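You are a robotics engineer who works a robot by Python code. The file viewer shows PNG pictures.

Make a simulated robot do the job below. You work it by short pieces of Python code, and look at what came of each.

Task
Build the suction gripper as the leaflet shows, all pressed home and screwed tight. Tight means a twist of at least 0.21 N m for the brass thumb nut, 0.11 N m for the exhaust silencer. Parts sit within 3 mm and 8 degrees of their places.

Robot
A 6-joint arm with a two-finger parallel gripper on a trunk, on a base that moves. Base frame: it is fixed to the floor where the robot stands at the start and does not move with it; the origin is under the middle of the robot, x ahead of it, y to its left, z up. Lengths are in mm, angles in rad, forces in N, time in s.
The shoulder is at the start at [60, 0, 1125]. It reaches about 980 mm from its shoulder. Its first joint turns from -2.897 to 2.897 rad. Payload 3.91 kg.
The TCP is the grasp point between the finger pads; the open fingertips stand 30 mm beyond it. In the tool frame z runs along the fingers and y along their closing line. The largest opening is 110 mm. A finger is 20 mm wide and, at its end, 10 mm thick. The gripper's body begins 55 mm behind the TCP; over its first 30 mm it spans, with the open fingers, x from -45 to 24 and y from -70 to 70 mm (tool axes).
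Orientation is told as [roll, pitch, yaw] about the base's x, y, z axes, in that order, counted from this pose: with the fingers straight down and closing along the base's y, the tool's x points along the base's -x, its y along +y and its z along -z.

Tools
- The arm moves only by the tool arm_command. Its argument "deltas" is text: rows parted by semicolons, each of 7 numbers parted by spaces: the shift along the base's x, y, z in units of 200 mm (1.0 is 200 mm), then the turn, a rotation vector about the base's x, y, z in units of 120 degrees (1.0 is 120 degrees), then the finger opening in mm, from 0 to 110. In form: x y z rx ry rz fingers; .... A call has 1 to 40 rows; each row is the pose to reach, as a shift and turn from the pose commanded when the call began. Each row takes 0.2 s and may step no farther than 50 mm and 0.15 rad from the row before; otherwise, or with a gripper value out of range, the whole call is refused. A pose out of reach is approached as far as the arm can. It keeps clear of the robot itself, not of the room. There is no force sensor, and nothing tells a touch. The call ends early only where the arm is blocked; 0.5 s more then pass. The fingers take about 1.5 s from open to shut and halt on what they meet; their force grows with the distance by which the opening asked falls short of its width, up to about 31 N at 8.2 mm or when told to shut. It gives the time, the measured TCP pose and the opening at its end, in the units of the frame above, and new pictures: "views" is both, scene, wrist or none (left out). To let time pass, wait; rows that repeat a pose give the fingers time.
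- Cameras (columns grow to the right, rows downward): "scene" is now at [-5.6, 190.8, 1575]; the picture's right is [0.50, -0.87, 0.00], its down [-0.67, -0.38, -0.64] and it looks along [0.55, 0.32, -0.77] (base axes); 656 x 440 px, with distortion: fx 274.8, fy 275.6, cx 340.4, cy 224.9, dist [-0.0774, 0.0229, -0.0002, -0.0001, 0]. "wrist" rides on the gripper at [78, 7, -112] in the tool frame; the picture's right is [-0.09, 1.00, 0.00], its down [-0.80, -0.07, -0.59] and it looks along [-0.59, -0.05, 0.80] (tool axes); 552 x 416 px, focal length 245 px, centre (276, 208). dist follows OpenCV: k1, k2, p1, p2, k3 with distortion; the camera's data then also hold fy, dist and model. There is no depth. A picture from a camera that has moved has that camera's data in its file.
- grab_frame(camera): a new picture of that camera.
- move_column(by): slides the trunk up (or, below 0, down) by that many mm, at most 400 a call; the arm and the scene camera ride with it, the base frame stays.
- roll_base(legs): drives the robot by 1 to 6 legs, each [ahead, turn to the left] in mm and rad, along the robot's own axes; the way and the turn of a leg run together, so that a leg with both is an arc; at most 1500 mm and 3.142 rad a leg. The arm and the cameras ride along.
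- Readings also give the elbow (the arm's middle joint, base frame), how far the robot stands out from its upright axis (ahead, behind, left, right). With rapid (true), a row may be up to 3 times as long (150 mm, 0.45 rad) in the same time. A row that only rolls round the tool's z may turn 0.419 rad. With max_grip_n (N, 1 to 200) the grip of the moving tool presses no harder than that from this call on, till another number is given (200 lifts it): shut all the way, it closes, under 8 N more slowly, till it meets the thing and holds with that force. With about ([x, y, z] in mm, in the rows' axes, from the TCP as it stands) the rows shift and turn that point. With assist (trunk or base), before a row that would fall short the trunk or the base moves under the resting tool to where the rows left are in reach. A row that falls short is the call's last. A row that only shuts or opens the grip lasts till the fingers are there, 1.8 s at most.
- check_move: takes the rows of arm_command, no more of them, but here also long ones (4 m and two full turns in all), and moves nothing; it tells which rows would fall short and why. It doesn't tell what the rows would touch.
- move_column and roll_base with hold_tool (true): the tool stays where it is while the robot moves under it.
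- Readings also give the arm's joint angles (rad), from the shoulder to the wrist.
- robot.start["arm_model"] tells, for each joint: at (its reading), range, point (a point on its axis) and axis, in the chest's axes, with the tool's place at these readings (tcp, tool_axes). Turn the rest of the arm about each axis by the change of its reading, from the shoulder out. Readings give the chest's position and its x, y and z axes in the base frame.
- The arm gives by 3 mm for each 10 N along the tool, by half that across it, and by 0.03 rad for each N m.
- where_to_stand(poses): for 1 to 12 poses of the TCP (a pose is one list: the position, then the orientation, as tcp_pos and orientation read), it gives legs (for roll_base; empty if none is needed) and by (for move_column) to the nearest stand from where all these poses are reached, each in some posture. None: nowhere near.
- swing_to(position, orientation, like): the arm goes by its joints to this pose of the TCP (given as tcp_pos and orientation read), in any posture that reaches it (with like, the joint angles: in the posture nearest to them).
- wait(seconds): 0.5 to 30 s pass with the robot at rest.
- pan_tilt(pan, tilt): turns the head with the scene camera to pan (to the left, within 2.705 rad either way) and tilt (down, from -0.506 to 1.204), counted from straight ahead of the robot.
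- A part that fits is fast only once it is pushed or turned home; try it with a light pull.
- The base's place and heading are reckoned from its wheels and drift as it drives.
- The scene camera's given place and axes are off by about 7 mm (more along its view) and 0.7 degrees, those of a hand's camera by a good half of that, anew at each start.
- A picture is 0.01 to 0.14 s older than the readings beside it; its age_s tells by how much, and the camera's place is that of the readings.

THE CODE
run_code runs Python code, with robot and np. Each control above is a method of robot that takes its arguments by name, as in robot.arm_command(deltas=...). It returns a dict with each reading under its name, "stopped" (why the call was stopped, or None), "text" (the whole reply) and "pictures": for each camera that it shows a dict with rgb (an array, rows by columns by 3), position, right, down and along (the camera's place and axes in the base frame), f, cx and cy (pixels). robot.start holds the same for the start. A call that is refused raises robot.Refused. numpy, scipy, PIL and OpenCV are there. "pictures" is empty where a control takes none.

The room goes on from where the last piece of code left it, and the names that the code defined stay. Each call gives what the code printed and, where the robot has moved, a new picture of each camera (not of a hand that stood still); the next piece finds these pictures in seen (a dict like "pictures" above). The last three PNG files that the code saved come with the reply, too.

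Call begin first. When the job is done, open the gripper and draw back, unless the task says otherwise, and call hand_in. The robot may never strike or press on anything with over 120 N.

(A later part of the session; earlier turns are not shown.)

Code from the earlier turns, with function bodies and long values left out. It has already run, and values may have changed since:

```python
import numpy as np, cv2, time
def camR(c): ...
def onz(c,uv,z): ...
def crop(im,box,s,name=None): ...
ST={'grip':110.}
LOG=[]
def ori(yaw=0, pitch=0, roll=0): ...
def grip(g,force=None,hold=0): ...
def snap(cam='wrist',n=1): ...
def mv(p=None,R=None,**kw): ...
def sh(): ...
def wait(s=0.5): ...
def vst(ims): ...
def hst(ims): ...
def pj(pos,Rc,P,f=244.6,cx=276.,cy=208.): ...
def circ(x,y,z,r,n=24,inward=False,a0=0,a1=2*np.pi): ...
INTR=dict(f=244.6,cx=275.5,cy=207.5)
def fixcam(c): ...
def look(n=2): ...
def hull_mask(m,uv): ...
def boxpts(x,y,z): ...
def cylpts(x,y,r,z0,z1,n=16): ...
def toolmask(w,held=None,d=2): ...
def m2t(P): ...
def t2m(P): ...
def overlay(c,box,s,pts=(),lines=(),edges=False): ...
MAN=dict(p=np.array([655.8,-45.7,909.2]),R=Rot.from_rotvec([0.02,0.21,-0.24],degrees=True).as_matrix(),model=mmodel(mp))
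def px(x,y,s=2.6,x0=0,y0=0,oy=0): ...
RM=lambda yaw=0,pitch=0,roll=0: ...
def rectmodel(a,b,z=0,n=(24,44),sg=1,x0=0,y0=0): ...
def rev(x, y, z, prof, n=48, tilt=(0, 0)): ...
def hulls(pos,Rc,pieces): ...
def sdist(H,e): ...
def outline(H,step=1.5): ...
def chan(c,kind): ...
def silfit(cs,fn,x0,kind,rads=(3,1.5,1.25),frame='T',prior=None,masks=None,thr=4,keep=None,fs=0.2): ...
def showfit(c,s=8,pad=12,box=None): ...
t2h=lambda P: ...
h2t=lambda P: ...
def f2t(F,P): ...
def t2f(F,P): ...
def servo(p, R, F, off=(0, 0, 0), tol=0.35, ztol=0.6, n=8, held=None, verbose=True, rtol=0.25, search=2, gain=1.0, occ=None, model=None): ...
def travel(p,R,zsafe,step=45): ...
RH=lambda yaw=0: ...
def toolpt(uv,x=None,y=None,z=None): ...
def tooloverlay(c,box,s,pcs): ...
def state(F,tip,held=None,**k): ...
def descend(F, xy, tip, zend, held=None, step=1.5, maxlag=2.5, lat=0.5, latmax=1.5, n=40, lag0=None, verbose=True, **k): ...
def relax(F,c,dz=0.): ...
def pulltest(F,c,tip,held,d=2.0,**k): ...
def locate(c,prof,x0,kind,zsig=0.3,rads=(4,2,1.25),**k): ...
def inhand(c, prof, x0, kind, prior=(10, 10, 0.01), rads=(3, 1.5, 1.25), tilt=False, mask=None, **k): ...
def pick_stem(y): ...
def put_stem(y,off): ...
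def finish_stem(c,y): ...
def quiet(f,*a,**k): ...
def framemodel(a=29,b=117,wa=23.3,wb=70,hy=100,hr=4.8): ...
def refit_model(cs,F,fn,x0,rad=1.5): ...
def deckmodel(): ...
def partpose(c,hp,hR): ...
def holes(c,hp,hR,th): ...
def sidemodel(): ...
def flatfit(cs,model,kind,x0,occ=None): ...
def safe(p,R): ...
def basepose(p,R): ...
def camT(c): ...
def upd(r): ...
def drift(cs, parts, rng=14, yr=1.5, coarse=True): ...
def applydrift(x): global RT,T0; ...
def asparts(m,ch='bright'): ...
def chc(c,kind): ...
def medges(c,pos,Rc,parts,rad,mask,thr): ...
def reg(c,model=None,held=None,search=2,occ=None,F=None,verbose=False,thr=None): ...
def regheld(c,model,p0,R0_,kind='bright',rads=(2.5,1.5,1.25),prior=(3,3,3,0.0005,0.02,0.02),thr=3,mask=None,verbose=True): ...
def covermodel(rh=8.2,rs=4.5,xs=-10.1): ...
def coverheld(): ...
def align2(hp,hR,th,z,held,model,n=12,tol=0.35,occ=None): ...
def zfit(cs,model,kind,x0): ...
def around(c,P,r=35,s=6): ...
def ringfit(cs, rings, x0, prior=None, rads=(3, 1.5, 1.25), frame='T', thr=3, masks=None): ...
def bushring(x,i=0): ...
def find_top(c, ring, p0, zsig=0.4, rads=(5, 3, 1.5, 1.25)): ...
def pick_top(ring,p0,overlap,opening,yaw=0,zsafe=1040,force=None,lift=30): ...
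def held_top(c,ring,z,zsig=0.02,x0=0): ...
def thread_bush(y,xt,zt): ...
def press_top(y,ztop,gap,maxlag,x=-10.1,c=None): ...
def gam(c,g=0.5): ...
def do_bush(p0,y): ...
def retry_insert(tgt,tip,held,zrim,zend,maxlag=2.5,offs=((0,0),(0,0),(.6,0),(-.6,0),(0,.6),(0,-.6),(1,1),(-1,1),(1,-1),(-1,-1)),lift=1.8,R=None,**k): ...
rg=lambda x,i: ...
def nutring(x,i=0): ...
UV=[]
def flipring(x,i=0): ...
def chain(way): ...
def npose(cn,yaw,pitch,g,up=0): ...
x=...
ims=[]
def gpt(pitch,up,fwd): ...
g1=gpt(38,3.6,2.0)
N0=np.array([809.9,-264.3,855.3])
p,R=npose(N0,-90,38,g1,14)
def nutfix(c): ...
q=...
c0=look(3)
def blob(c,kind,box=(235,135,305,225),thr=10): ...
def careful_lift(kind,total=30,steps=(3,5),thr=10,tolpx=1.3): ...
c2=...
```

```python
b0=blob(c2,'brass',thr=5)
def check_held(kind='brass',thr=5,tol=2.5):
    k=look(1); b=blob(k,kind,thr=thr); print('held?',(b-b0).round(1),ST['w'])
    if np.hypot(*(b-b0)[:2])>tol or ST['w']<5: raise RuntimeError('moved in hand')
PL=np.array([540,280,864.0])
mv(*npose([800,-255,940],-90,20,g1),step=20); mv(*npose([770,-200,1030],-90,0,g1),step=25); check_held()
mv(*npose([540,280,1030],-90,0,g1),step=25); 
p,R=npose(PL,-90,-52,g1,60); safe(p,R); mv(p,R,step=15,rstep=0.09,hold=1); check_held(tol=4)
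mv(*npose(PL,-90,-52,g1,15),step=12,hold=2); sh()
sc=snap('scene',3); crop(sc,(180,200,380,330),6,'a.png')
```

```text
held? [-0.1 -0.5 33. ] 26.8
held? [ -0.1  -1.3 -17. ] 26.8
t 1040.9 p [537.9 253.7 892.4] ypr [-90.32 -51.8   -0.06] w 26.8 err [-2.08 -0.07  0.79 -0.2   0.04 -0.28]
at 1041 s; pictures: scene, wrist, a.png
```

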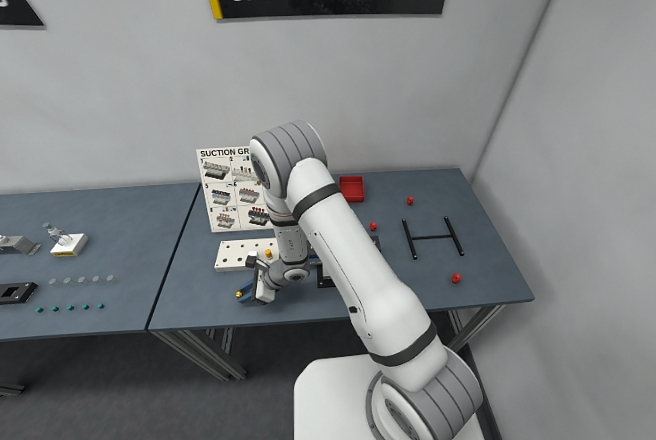

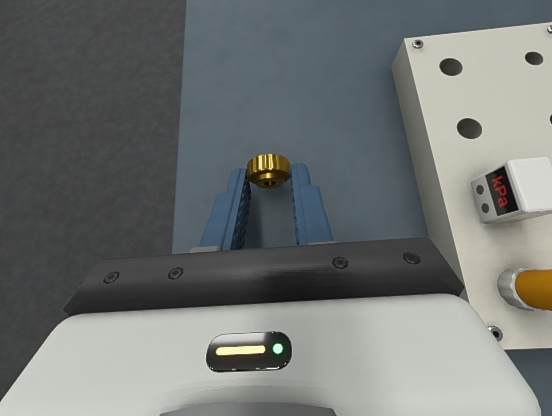

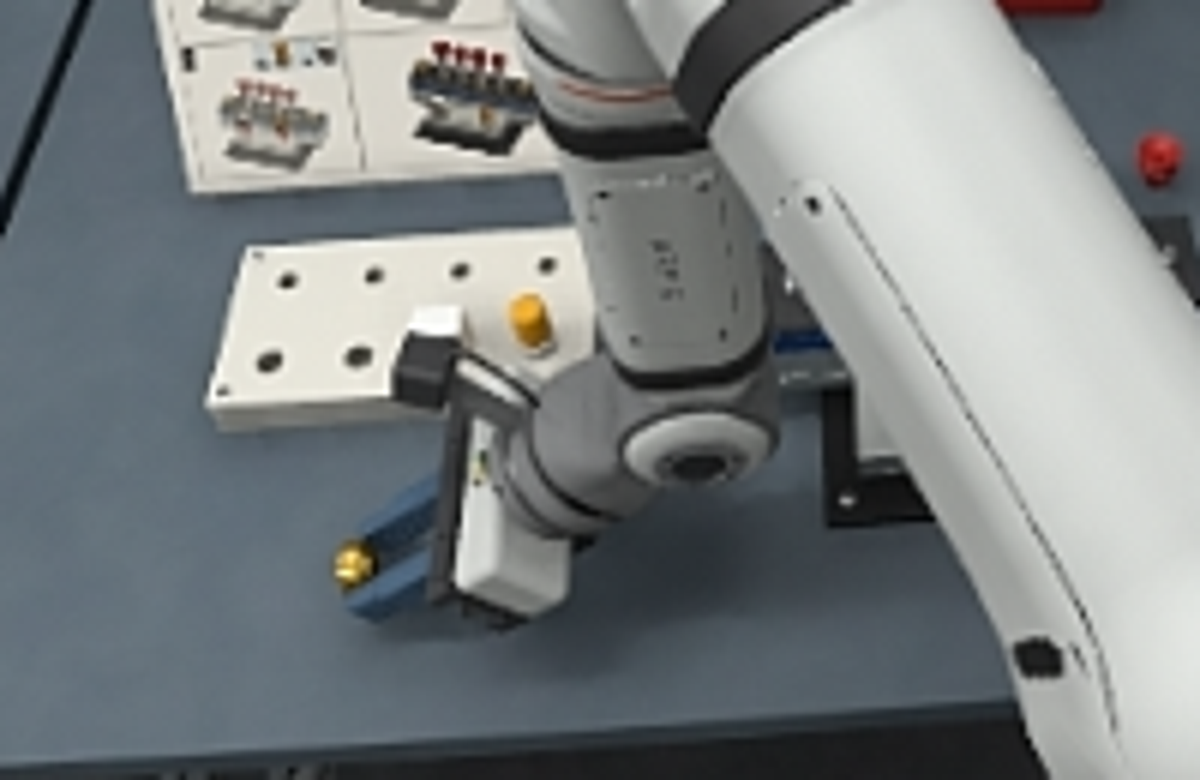

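```python
k=look(4)
def nutpcs(g,pitch):
    s,c_=np.sin(np.radians(pitch)),np.cos(np.radians(pitch)); up=np.array([-s,0,-c_]); fw=np.array([-c_,0,s]); t=np.linspace(0,2*np.pi,32,endpoint=False)[:,None]
    return [g+h*up+r*(np.cos(t)*fw+np.sin(t)*np.array([0,1,0])) for h,r in ((-5,13.6),(5,13.6),(8,8.3),(8,4.4))]
bx=(240,140,300,200)
hst([crop(gam(c2,0.6),bx,8),crop(gam(k,0.6),bx,8),tooloverlay(gam(k,0.6),bx,8,nutpcs(g1,38))]).save('a.png')
```

```text
at 1041 s; pictures: a.png
```

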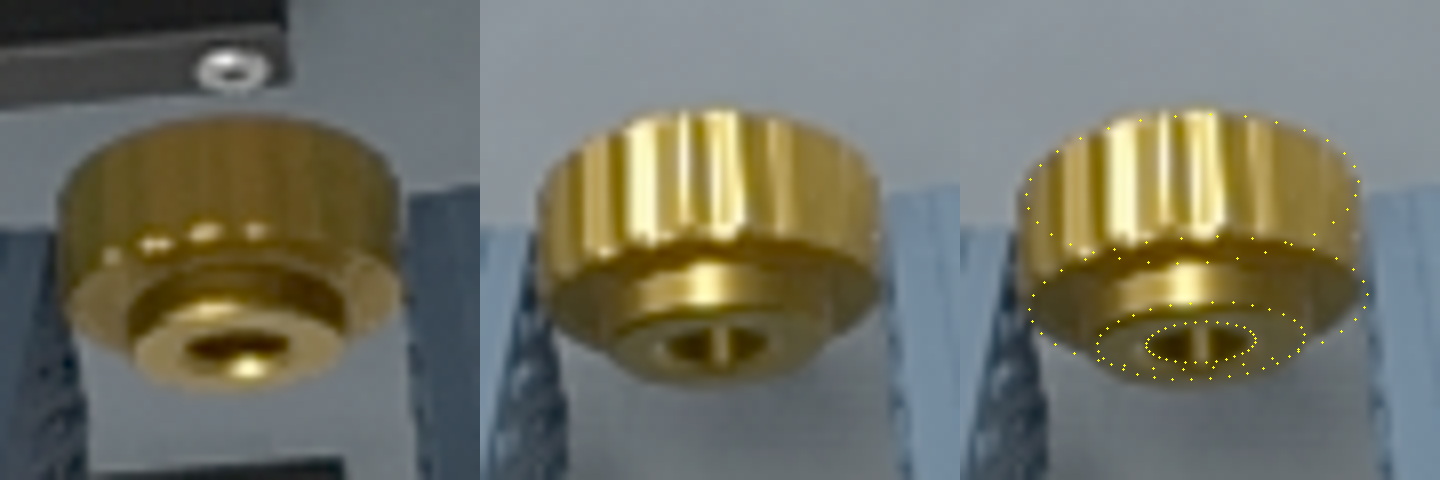

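```python
def lower_read(g,zmin,maxlag=2.0,step=1.2,n=20):
    k=look(1); l0=(k['vp']-k['cp'])[2]; ls=[l0]
    for i in range(n):
        mv(ST['cp']-[0,0,step],hold=2); k=look(1); l=(k['vp']-k['cp'])[2]; z=(k['vp']+k['vR']@g)[2]
        print('  z',round(z,2),'give',round(l-np.mean(ls[:3]),2))
        if l-np.mean(ls[:3])>maxlag or z<zmin: return z,l-np.mean(ls[:3])
        ls.append(l)
mv(ST['cp']-[0,0,9],step=5,hold=2)
z,gv=lower_read(g1,861)
mv(ST['cp']+[0,0,max(gv-0.7,0)],hold=2); ka=look(3)
grip(33,hold=2); wait(1.0); kb=look(3); print(ST['w'])
hst([crop(gam(k,0.6),(225,135,315,205),8) for k in (ka,kb)]).save('a.png')
```

```text
z 870.71 give 0.01
  z 869.51 give 0.01
  z 868.9 give 0.58
  z 867.78 give 0.66
  z 866.91 give 1.0
  z 865.95 give 1.22
  z 863.73 give 0.19
  z 863.36 give 1.03
  z 862.88 give 1.6
  z 862.87 give 2.8
32.8
at 1052 s; pictures: scene, wrist, a.png
```

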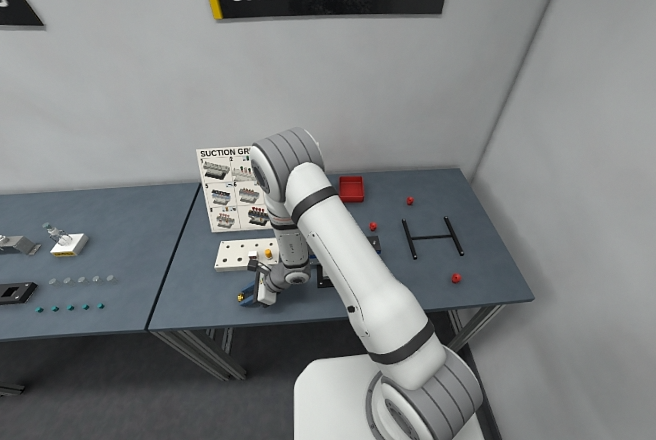

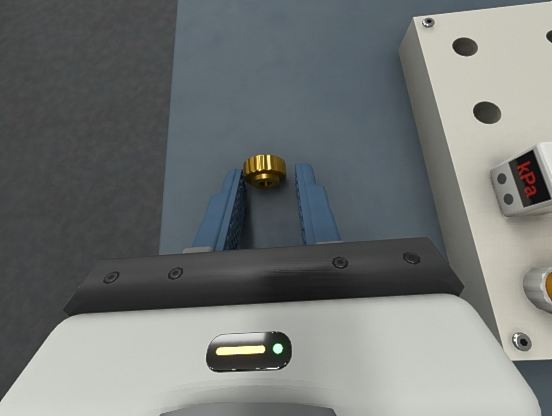

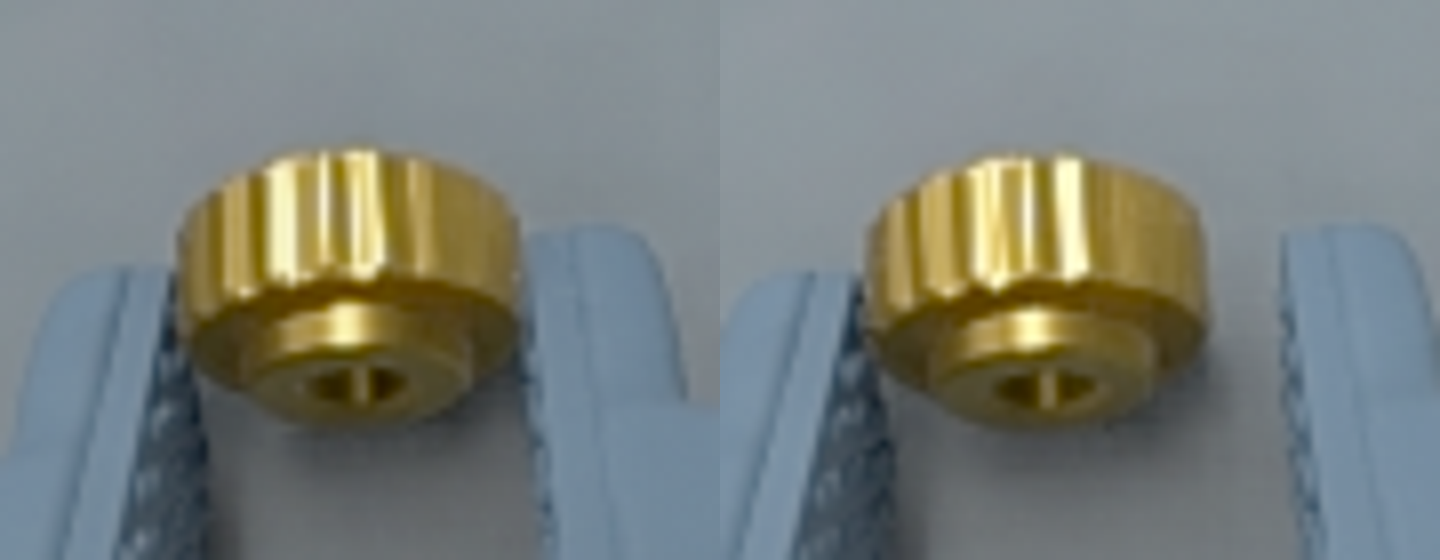

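```python
def rimpos(k):
    b=blob(k,'brass',thr=12); return onz(k,b[:2],863.3),b
print(rimpos(ka),rimpos(kb))
mv(ST['cp']+[-2.2,0,0.5],hold=2); k1=look(2); print(rimpos(k1),k1['vp']); wait(2); k2=look(2); print(rimpos(k2))
hst([crop(gam(k,0.6),(225,135,315,205),8) for k in (k1,k2)]).save('a.png')
```

```text
(array([537.714, 280.379, 863.3  ]), array([ 268.25 ,  169.508, 1211.   ])) (array([535.519, 279.732, 863.3  ]), array([ 264.152,  169.999, 1200.   ]))
(array([534.325, 280.8  , 863.3  ]), array([ 265.008,  169.878, 1193.   ])) [536.761 253.624 875.814]
(array([534.317, 280.744, 863.3  ]), array([ 264.998,  169.958, 1202.   ]))
at 1055 s; pictures: scene, wrist, a.png
```

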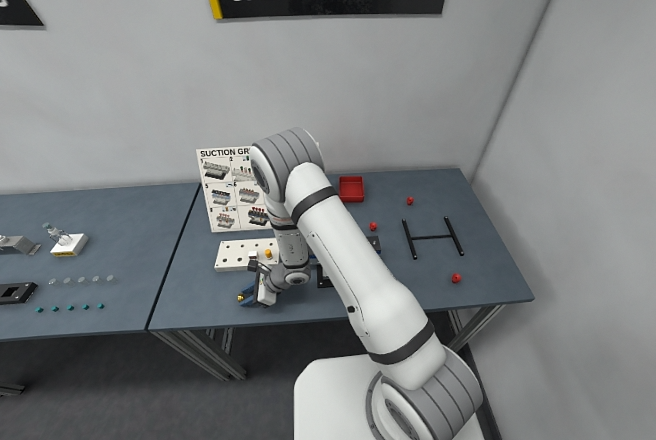

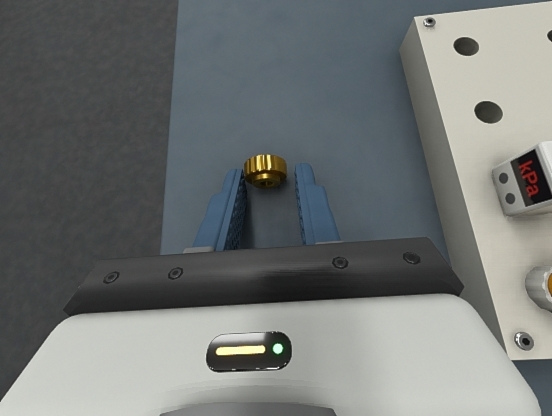

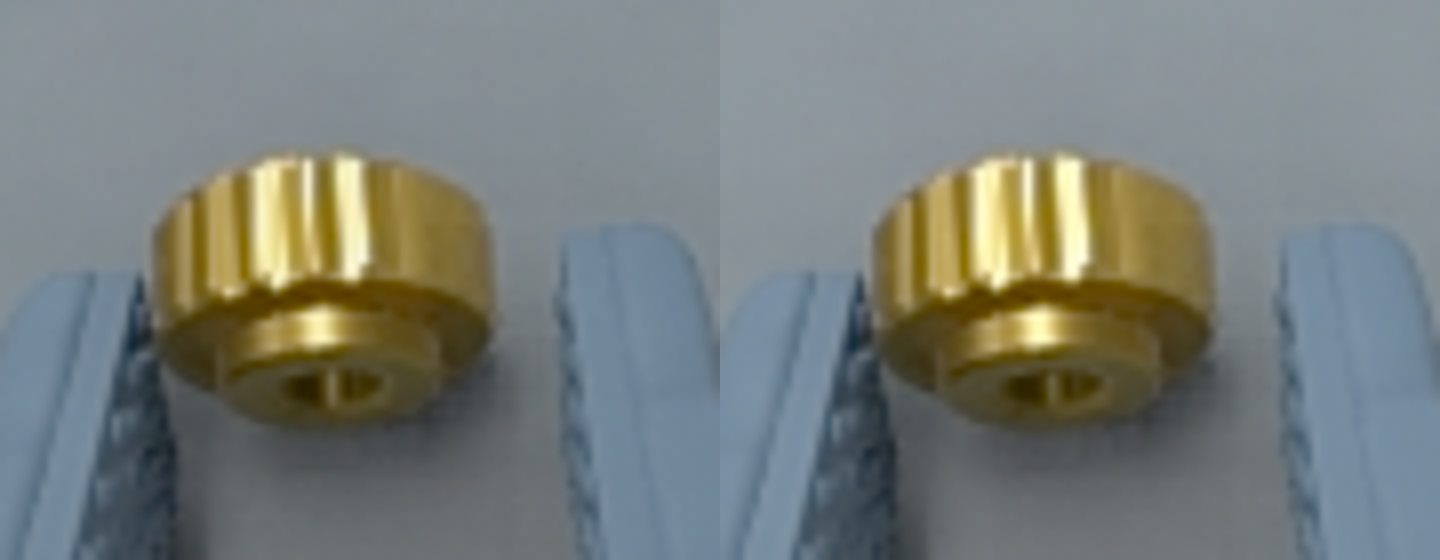

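```python
grip(44,hold=2); wait(1.5); k=look(2); pr,b=rimpos(k); print(pr,b)
assert abs(pr[0]-534.5)<4
NC=np.array([pr[0]+0.3,280.6,863.3]); g2=np.array([-3.5,0,26.3])
off=np.array([1.8,0,-0.3])   # usual gap between command and pose here
ims=[crop(gam(k,0.6),(215,125,325,215),4)]
for pit,g,up in ((-45,np.array([3,0,28.]),2.5),(-20,np.array([0,0,27.]),0),(10,np.array([0,0,27.]),0),(30,g2,1),(43,g2,2.5)):
    p,R=npose(NC,-90,pit,g,up); safe(p+off,R); mv(p+off,R,step=10,rstep=0.07,hold=2); k=look(2)
    print(pit,(k['vp']+k['vR']@g-NC).round(1),rimpos(k)[0].round(1),'lag',(k['vp']-k['cp']).round(1)); ims.append(crop(gam(k,0.6),(215,125,325,215),4))
vst([hst(ims[:3]),hst(ims[3:])]).save('a.png')
```

```text
[535.014 280.517 863.3  ] [ 266.377  169.047 1191.   ]
-45 [0.3 0.2 3.6] [534.9 280.  863.3] lag [-1.6  0.2  1.4]
-20 [ 1.  -2.1  0.1] [535.7 276.  863.3] lag [-0.8 -2.1  0.4]
10 [ 0.1 -1.3  0.5] [535.  278.2 863.3] lag [-1.7 -1.3  0.8]
30 [-1.1  0.3  1.8] [534.8 279.3 863.3] lag [-3.   0.2  1.2]
43 [-1.2  1.   2.5] [534.5 282.2 863.3] lag [-3.   0.9  0.4]
at 1065 s; pictures: scene, wrist, a.png
```

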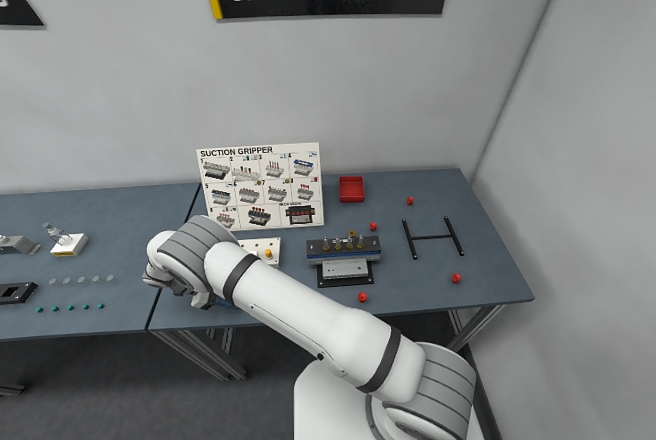

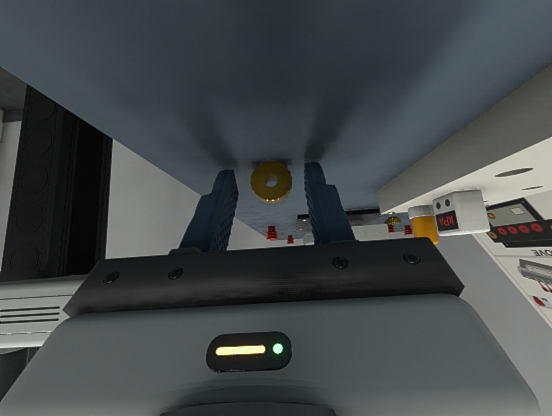

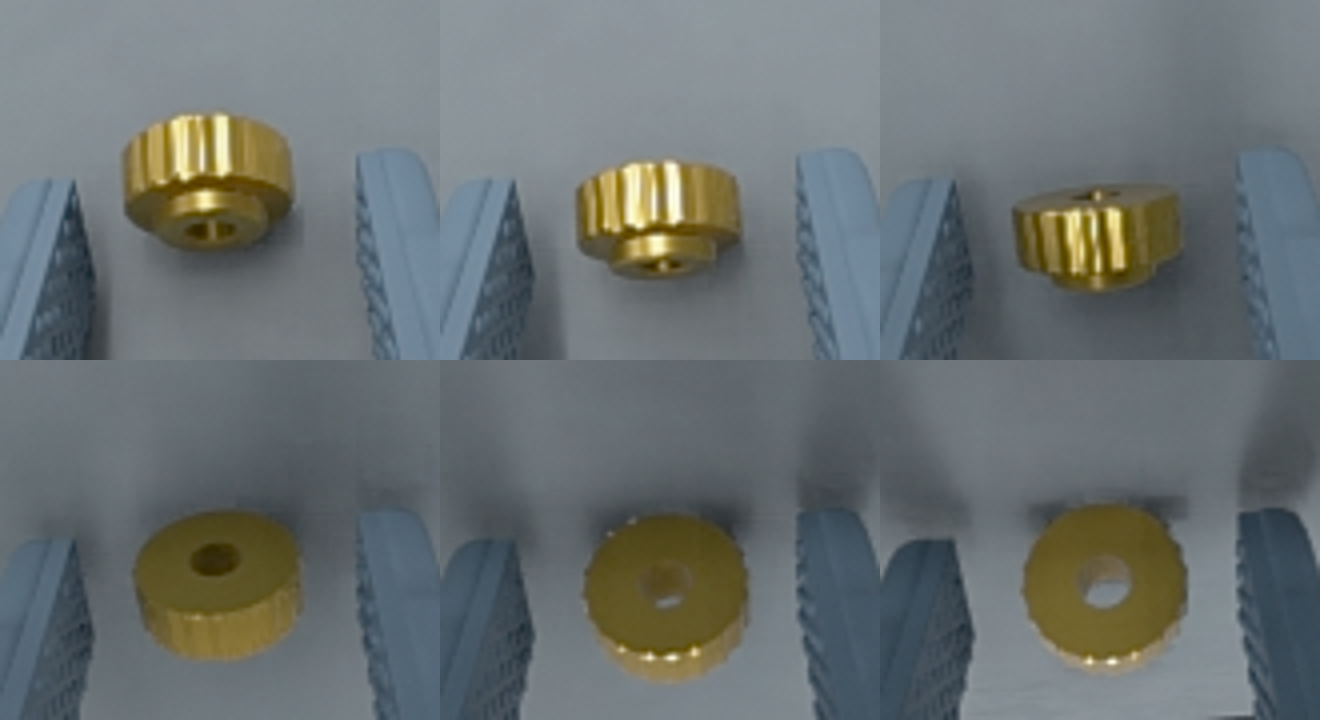

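```python
mv(ST['cp']+[0.6,-1.6,-2.2],hold=2); k=look(2); print((k['vp']+k['vR']@g2-NC).round(1))
grip(0,hold=3); print(ST['w'])
c1,c2=careful_lift('brass',35,thr=5,tolpx=1.8)
b0=blob(c2,'brass',thr=5)
for pit in (10,-20,-47):
    p,R=npose([535,280,858.5],-90,pit,g2,45); safe(p,R); mv(p,R,step=15,rstep=0.09,hold=1); check_held(tol=4)
mv(*npose([535,280,858.5],-90,-47,g2,12),step=12,hold=2); k=look(3); print(k['vp']+k['vR']@g2)
hst([crop(gam(k_,0.6),(225,135,315,215),7) for k_ in (c2,k)]).save('a.png')
```

```text
[ 0.6 -1.4  0.7]
26.3
lift 3 blob shift [-0. -0.  4.] w 26.3 26.3 lag [-2.8 -0.7  1.4]
lift 8 blob shift [ 0.   0.3 -6. ] w 26.3 26.3 lag [-1.7 -0.3  0.7]
lift 35 blob shift [  0.    2.9 125. ] w 26.3 26.3 lag [-1.8  0.3  1.7]
Traceback (most recent call last):
  File "code100", line 3, in <module>
    c1,c2=careful_lift('brass',35,thr=5,tolpx=1.8)
          ~~~~~~~~~~~~^^^^^^^^^^^^^^^^^^^^^^^^^^^^
  File "code94", line 9, in careful_lift
    if np.hypot(*(b-b0)[:2])>tolpx or abs(ST['w']-w0)>1: raise RuntimeError('part moved in the hand')
                                                         ^^^^^^^^^^^^^^^^^^^^^^^^^^^^^^^^^^^^^^^^^^^^
RuntimeError: part moved in the hand
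at 1071 s; pictures: scene, wrist
```

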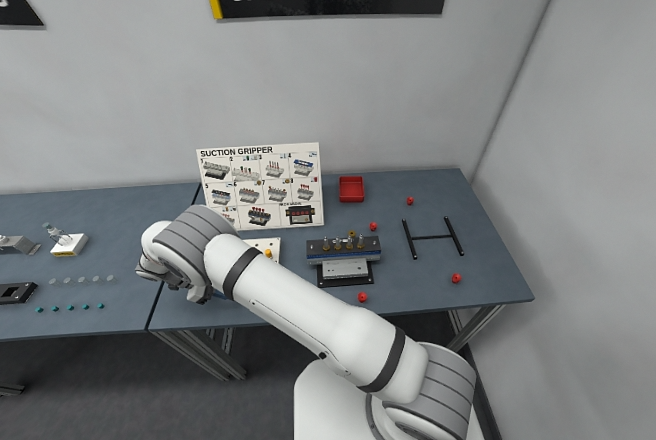

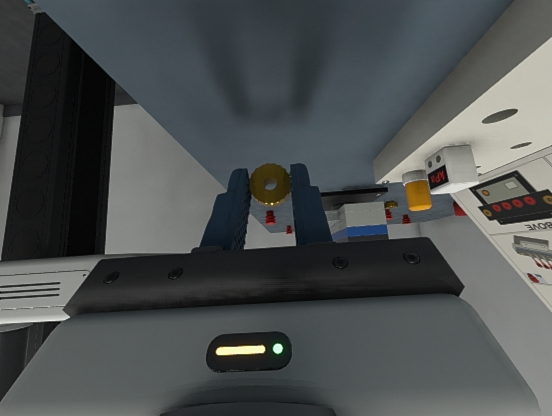

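```python
c=look(2); crop(c,(176,90,376,290),4).save('a.png'); print(g2 if 'g2' in globals() else None); sh()
```

```text
[-3.5  0.  26.3]
t 1071.1 p [536.1 299.9 917.6] ypr [-90.15  42.74   0.06] w 26.3 err [-1.64  0.36  2.43  0.26 -0.04 -0.11]
at 1071 s; pictures: a.png
```

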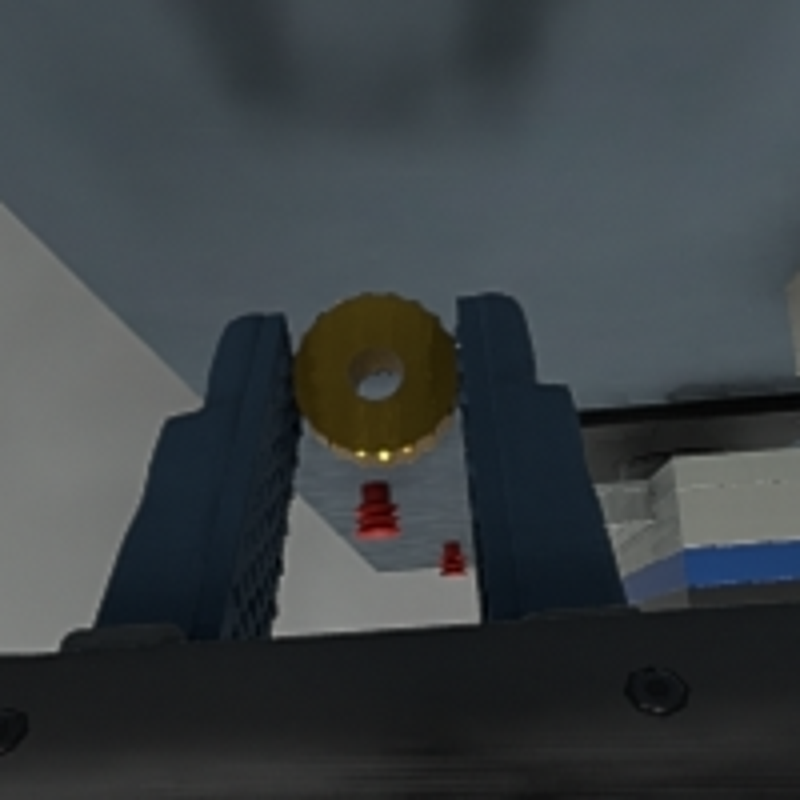

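```python
g2=np.array([-3.5,0,26.3]); CN=[535,280,858.5]; ims=[]
for pit in (10,-20,-47):
    P=npose(CN,-90,pit,g2,45); safe(*P); mv(*P,step=15,rstep=0.09,hold=1); c=look(2); ims.append(crop(c,(196,110,356,270),3)); sh()
    assert ST['w']>20
hst(ims).save('a.png')
```

```text
t 1073.1 p [531.9 288.2 930.4] ypr [-90.15   9.91   0.17] w 26.3 err [-3.11  0.19  1.59  0.09 -0.17 -0.12]
t 1074.8 p [533.8 273.8 930.5] ypr [-90.26 -19.88  -0.11] w 26.3 err [-1.23 -0.47  1.07 -0.12  0.11 -0.22]
t 1076.5 p [533.6 261.6 925.1] ypr [-90.38 -47.15  -0.  ] w 26.3 err [-1.45 -1.56  1.08  0.15 -0.   -0.38]
at 1077 s; pictures: scene, wrist, a.png
```

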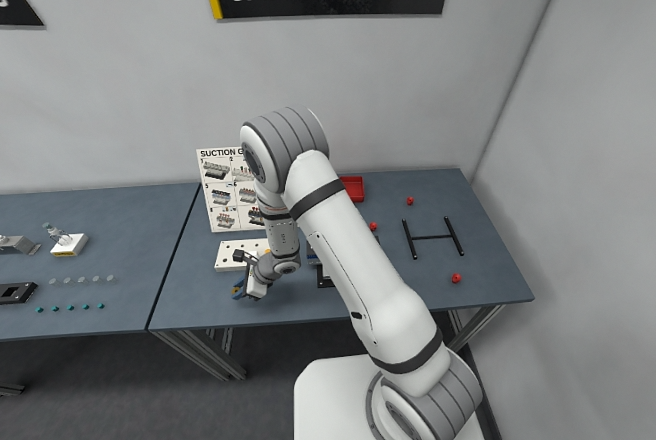

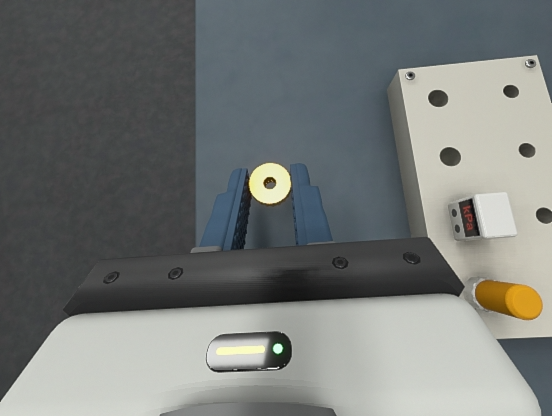

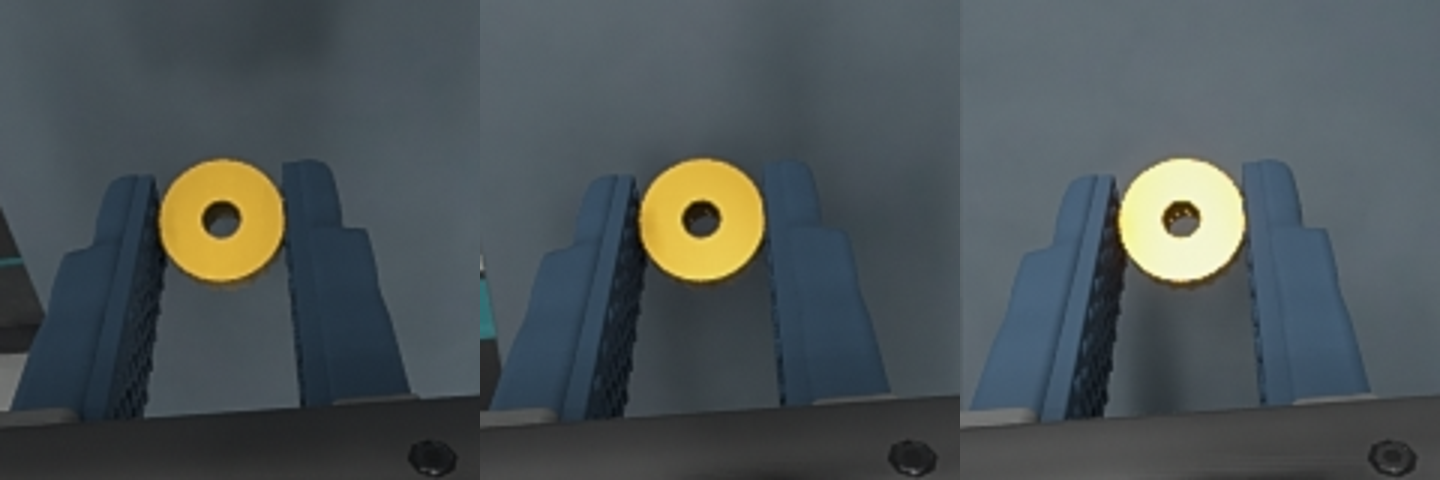

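```python
P=npose(CN,-90,-47,g2,12); safe(*P); mv(*P,step=8,hold=2); sh()
z,gv=lower_read(g2,854.5); print(z,gv); c=look(2); crop(c,(196,110,356,270),5).save('a.png')
```

```text
t 1078.0 p [532.  263.7 894.1] ypr [-90.38 -47.15  -0.06] w 26.3 err [-2.98  0.51  3.08  0.15  0.04 -0.34]
  z 870.99 give -1.33
  z 869.06 give -1.41
  z 868.71 give -0.09
  z 867.11 give -0.48
  z 866.27 give -0.13
  z 863.95 give -1.24
  z 862.62 give -1.38
  z 861.12 give -1.68
  z 860.67 give -0.91
  z 859.19 give -1.2
  z 857.76 give -1.45
  z 857.92 give -0.07
  z 857.66 give 0.83
  z 857.68 give 1.99
  z 857.73 give 3.19
857.7251442899272 3.1854269936436976
at 1089 s; pictures: scene, wrist, a.png
```

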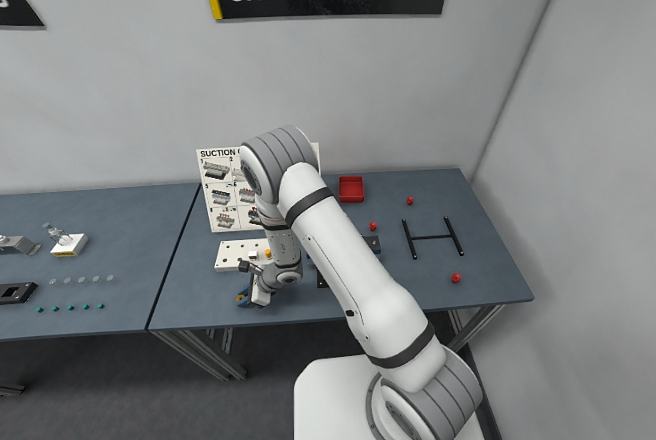

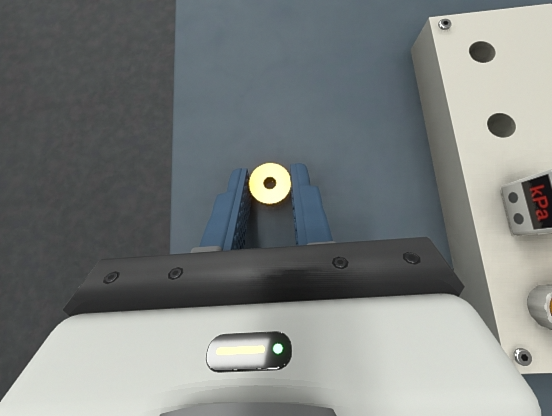

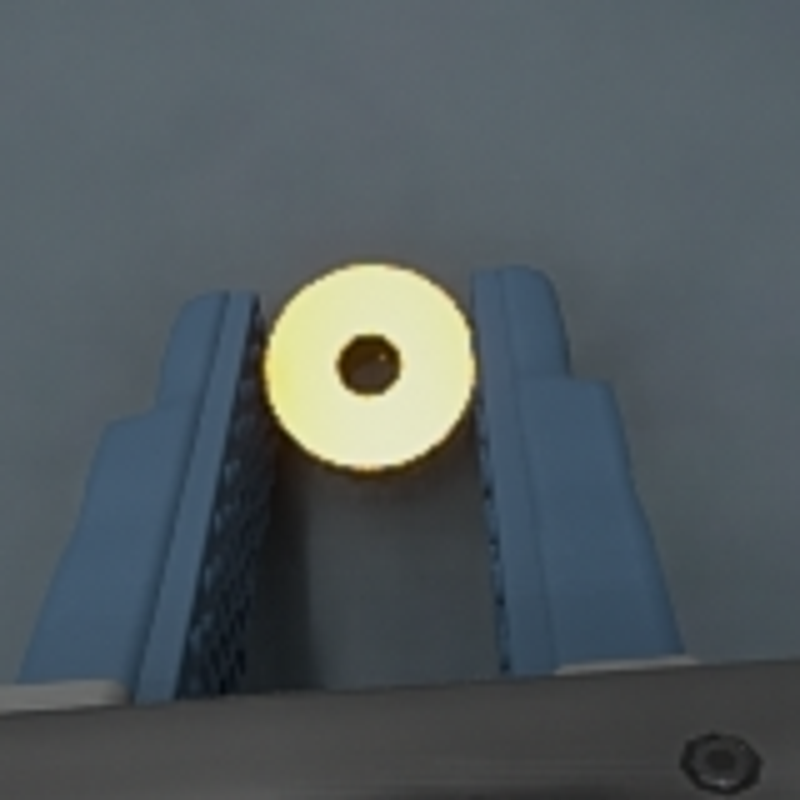

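```python
mv(ST['cp']+[0,0,4.2],step=2,hold=2); k=look(2); NB=k['vp']+k['vR']@g2; print(NB.round(1))
grip(42,hold=2); c1=look(2)
mv(ST['cp']+[0,-8,10],step=5,hold=0); mv(ST['cp']+[0,-15,50],step=20,hold=1)
P=(np.array([NB[0],NB[1],862.7+75]),ori(-90)); safe(*P); mv(*P,step=25,rstep=0.12,hold=1); sh()
c2=look(2); hst([crop(c1,(196,110,356,270),4),crop(c2,(196,60,356,220),4)]).save('a.png')
print(find_top(c2,nutring,[NB[0],NB[1],862.7]))
```

```text
[532.9 279.6 857.6]
t 1094.9 p [529.4 278.4 938.9] ypr [-90.32  -0.     0.23] w 42.5 err [-3.48 -1.17  1.18 -0.   -0.23 -0.32]
(array([532.843, 280.475, 862.7  ]), (56, 0.087))
at 1095 s; pictures: scene, wrist, a.png
```

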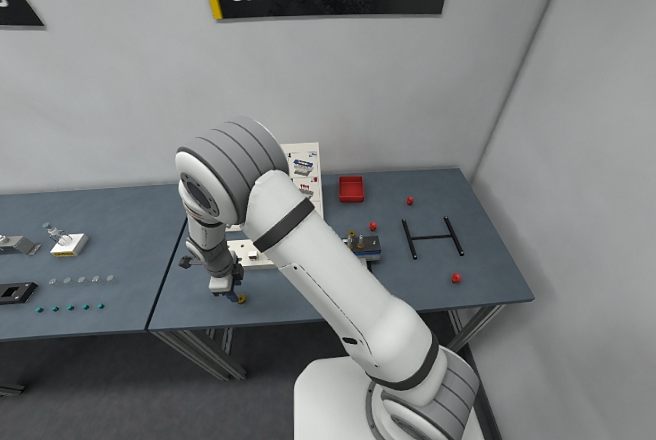

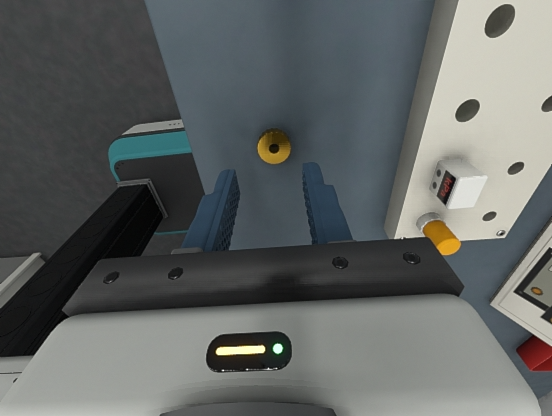

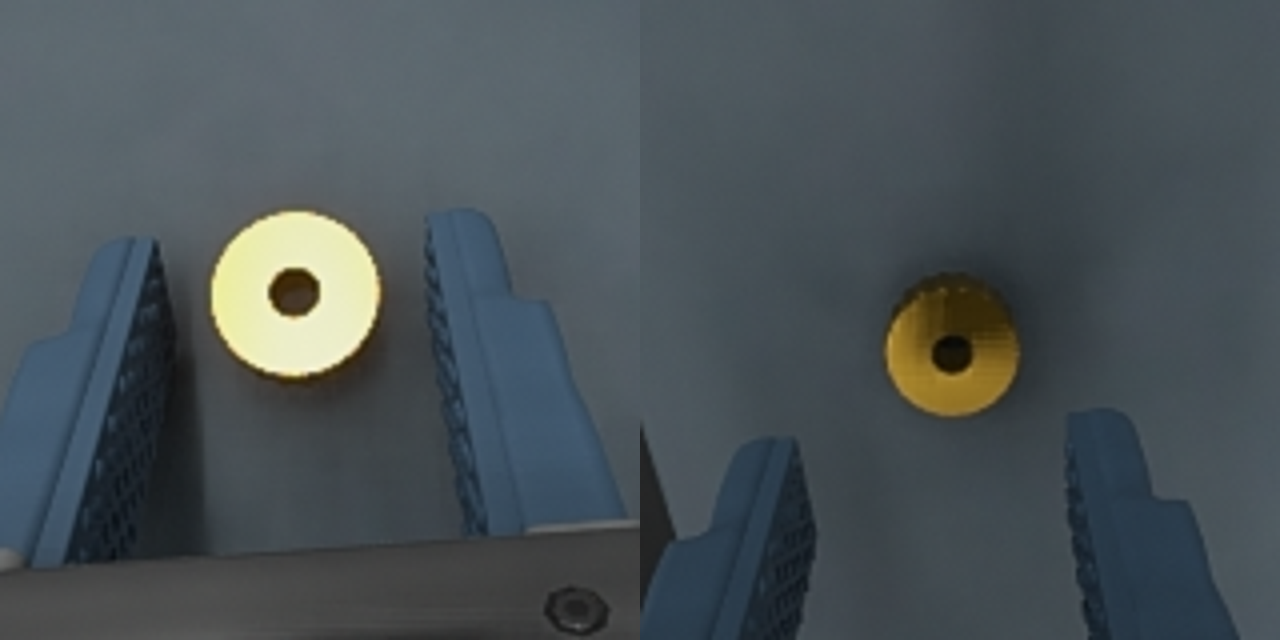

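```python
def approach_top(ring,p0,overlap,R,tol=0.7,minq=20):
    p0=np.array(p0,float)
    c=look(2); p,q=find_top(c,ring,p0); print('top at',p.round(2),q,'lag',(c['vp']-c['cp']).round(1)); assert q[0]>minq
    goal=p+[0,0,30-overlap]; d=goal-c['vp']
    mv(ST['cp']+[d[0],d[1],0.4*d[2]],R,hold=1); mv(ST['cp']+[0,0,0.6*d[2]+3],step=8,hold=2)
    for i in range(8):
        c=look(2); p2,q=find_top(c,ring,p); e=p2+[0,0,30-overlap]-c['vp']; print('  e',e.round(2),q,'lag',(c['vp']-c['cp']).round(1))
        assert q[0]>minq and np.linalg.norm(e)<7
        if np.hypot(e[0],e[1])<tol and abs(e[2])<0.6: break
        if i==7 or (c['vp']-c['cp'])[2]>4: break
        mv(ST['cp']+e*0.65,hold=2)
    return c,p2
grip(38)
c0,p=approach_top(nutring,[532.8,280.5,862.7],10.3,ori(-90))
grip(0,force=12,hold=3); c1=look(2); print(ST['w']); 
hst([crop(c0,(206,120,336,250),5),crop(c1,(206,120,336,250),5)]).save('a.png')
print(held_top(c1,nutring,19.7))
```

```text
top at [532.84 280.39 862.7 ] (59, 0.091) lag [-2.4 -0.2  0.9]
  e [-0.4   0.04 -2.93] (59, 0.14) lag [-2.2 -0.8  0.8]
  e [-0.53 -0.49 -1.79] (59, 0.136) lag [-2.1 -0.6  1.6]
  e [ 0.58 -1.19  0.54] (60, 0.1) lag [-2.7 -0.1  0.4]
  e [-0.5  -0.55 -0.88] (57, 0.126) lag [-1.9  0.3  1.5]
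  e [-0.57 -0.12  1.07] (59, 0.095) lag [-1.5  1.5  0.1]
  e [ 0.42  0.74 -0.3 ] (58, 0.137) lag [-1.9 -0.4  0.8]
  e [ 0.04 -0.58 -0.07] (59, 0.117) lag [-1.7  1.6  0.7]
26.7
in hand [-1.11 -0.3  19.7 ] (45, 0.162)
[-1.111 -0.302 19.7  ]
at 1104 s; pictures: scene, wrist, a.png
```

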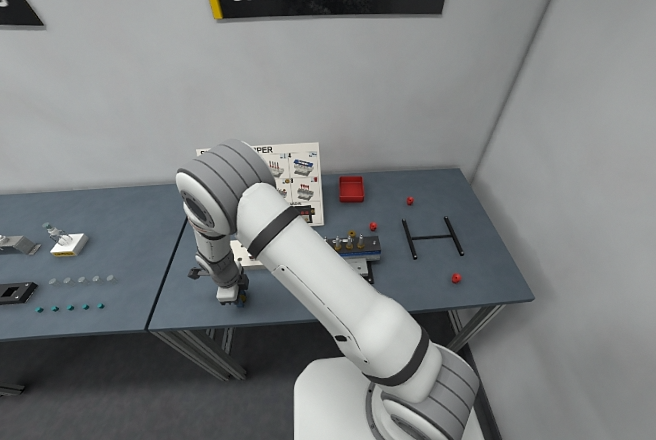

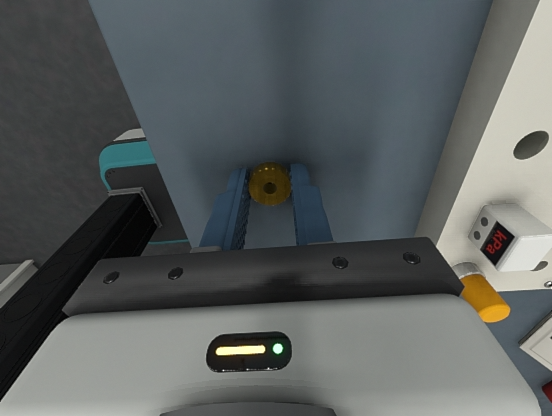

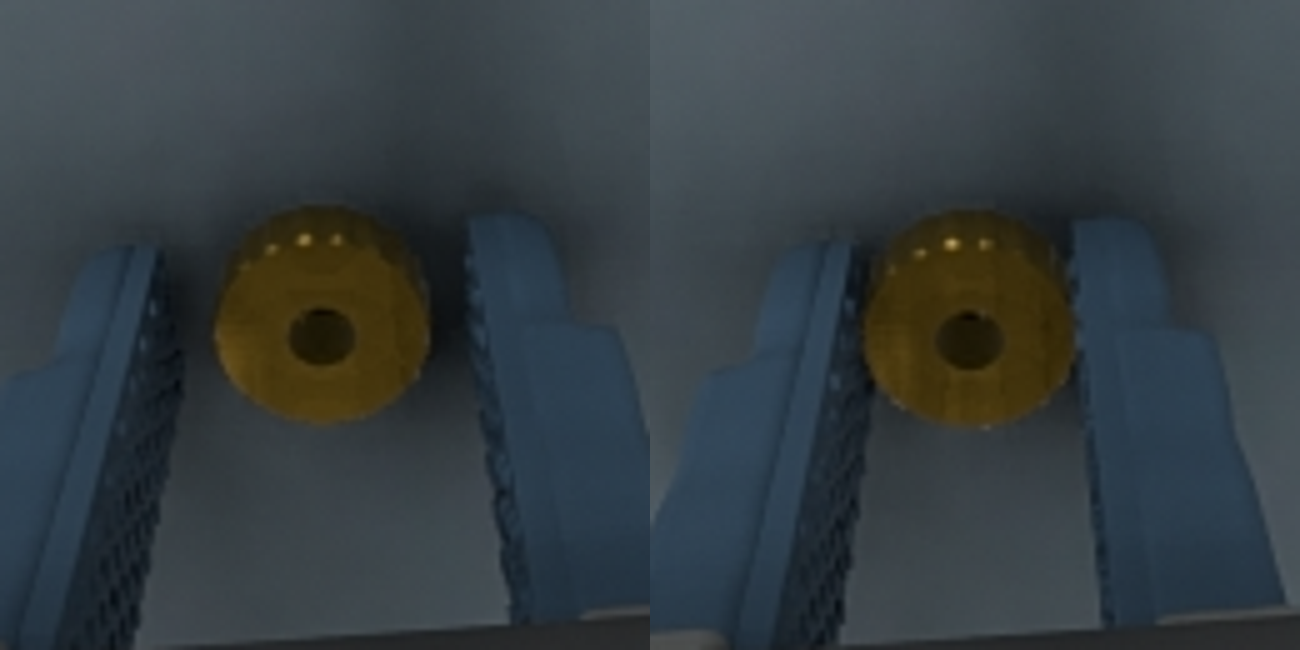

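```python
grip(0,force=22,hold=3); c1=look(2); print(ST['w']); held_top(c1,nutring,19.7)
ca,cb=careful_lift('brass',total=30,thr=5)
hx=held_top(cb,nutring,19.7)
hst([crop(ca,(206,120,336,250),5),showfit(cb,5,box=(206,120,336,250))]).save('a.png')
```

```text
26.5
in hand [-1.12 -0.31 19.7 ] (44, 0.133)
lift 3 blob shift [-0.1 -0.   3. ] w 26.5 26.5 lag [-0.9  0.8  1.5]
lift 8 blob shift [-0.  -0.1  3. ] w 26.5 26.5 lag [-1.7  1.6  0.3]
lift 30 blob shift [ -0.1  -0.1 -18. ] w 26.5 26.5 lag [-2.5  0.6  1.9]
in hand [-1.09 -0.38 19.7 ] (41, 0.178)
at 1108 s; pictures: scene, wrist, a.png
```

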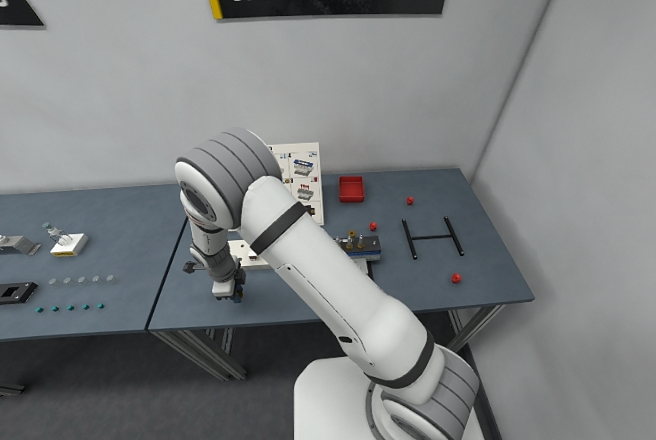

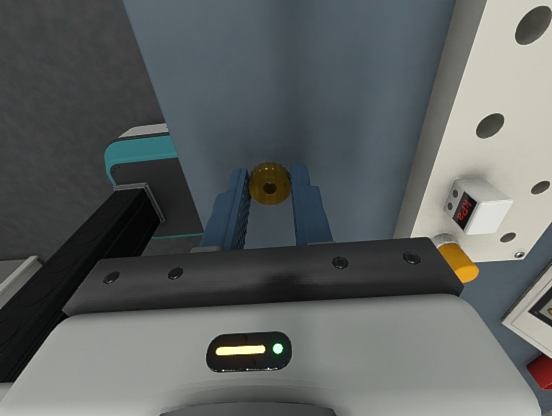

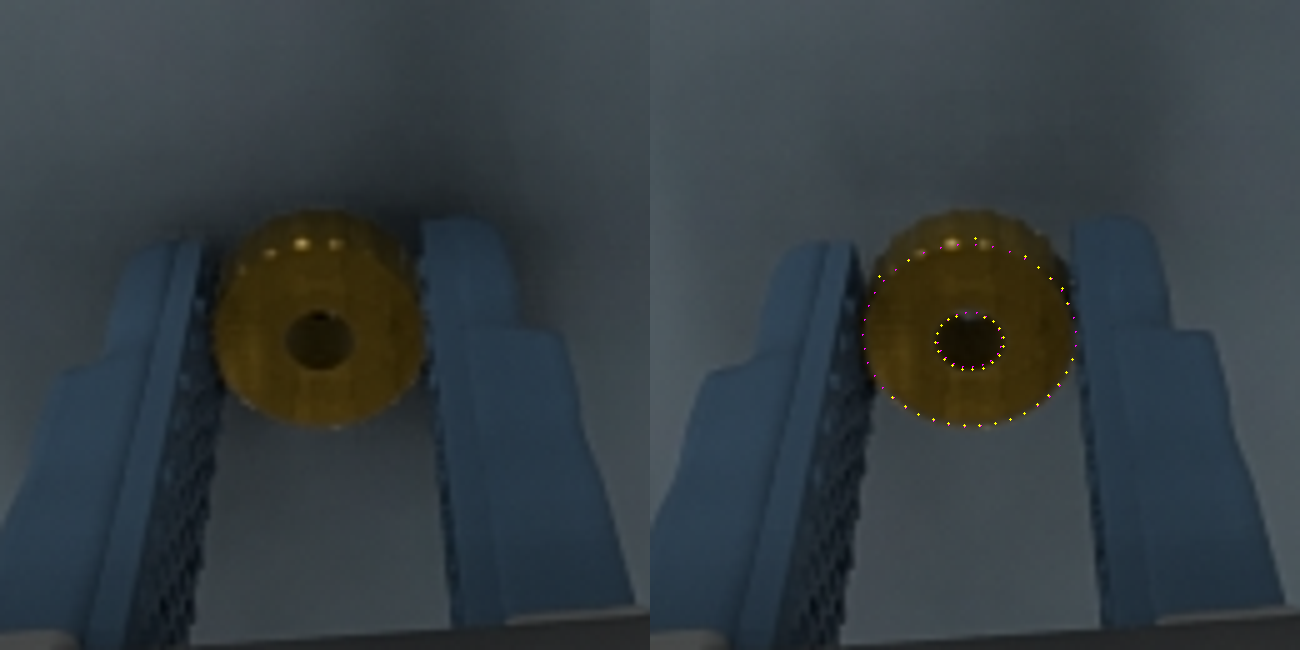

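```python
def touch_bottom(xy,zsurf,zb0,held,zsafe=1060,x0=(0,0),maxlag=2.4):
    tp=np.array([x0[0],x0[1],zb0]); R=RM()
    p=m2t([xy[0],xy[1],zsurf+20])-R@tp; safe(p,R); travel(p,R,zsafe)
    c=servo(m2t([xy[0],xy[1],zsurf+20]),R,MAN,off=tp,held=held,tol=1,ztol=1.5,search=6,gain=0.8,n=4)
    mv(ST['cp']+MAN['R']@[0,0,-15],step=6,hold=2)
    c=servo(m2t([xy[0],xy[1],zsurf+5]),R,MAN,off=tp,held=held,tol=1,ztol=1.5,gain=0.7,n=4)
    c=descend(MAN,xy,tp,zsurf-5,held,maxlag=maxlag,step=1.3,lat=0)
    zb=zb0+(c['tip'][2]-zsurf); print('bottom z in tool',round(zb,2)); relax(MAN,c,12)
    return zb,c
NH=[cylpts(-1.1,-0.35,14.5,19,33.5)]
mv(ST['cp']+[0,0,1060-ST['cp'][2]],step=30,hold=1); c=look(2); held_top(c,nutring,19.7)
P=(np.r_[m2t([17,-76,0])[:2],1060],RM()); safe(*P); mv(*P,step=30,rstep=0.12,hold=1); c=look(2); held_top(c,nutring,19.7); sh()
c=reg(c,held=NH,search=6,verbose=True); overlay(c,(0,0,552,416),2,edges=True).save('a.png')
```

```text
in hand [-1.03 -0.28 19.7 ] (35, 0.186)
in hand [-0.94 -0.32 19.7 ] (43, 0.171)
t 1113.3 p [ 671.3 -120.4 1061.8] ypr [-0.48 -0.46 -0.11] w 26.5 err [-1.17  1.41  1.78 -0.13  0.25 -0.24]
reg (86, 0.121) d [ 0.22 -0.29 -0.23  0.   -0.   -0.  ]
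at 1113 s; pictures: scene, wrist, a.png
```

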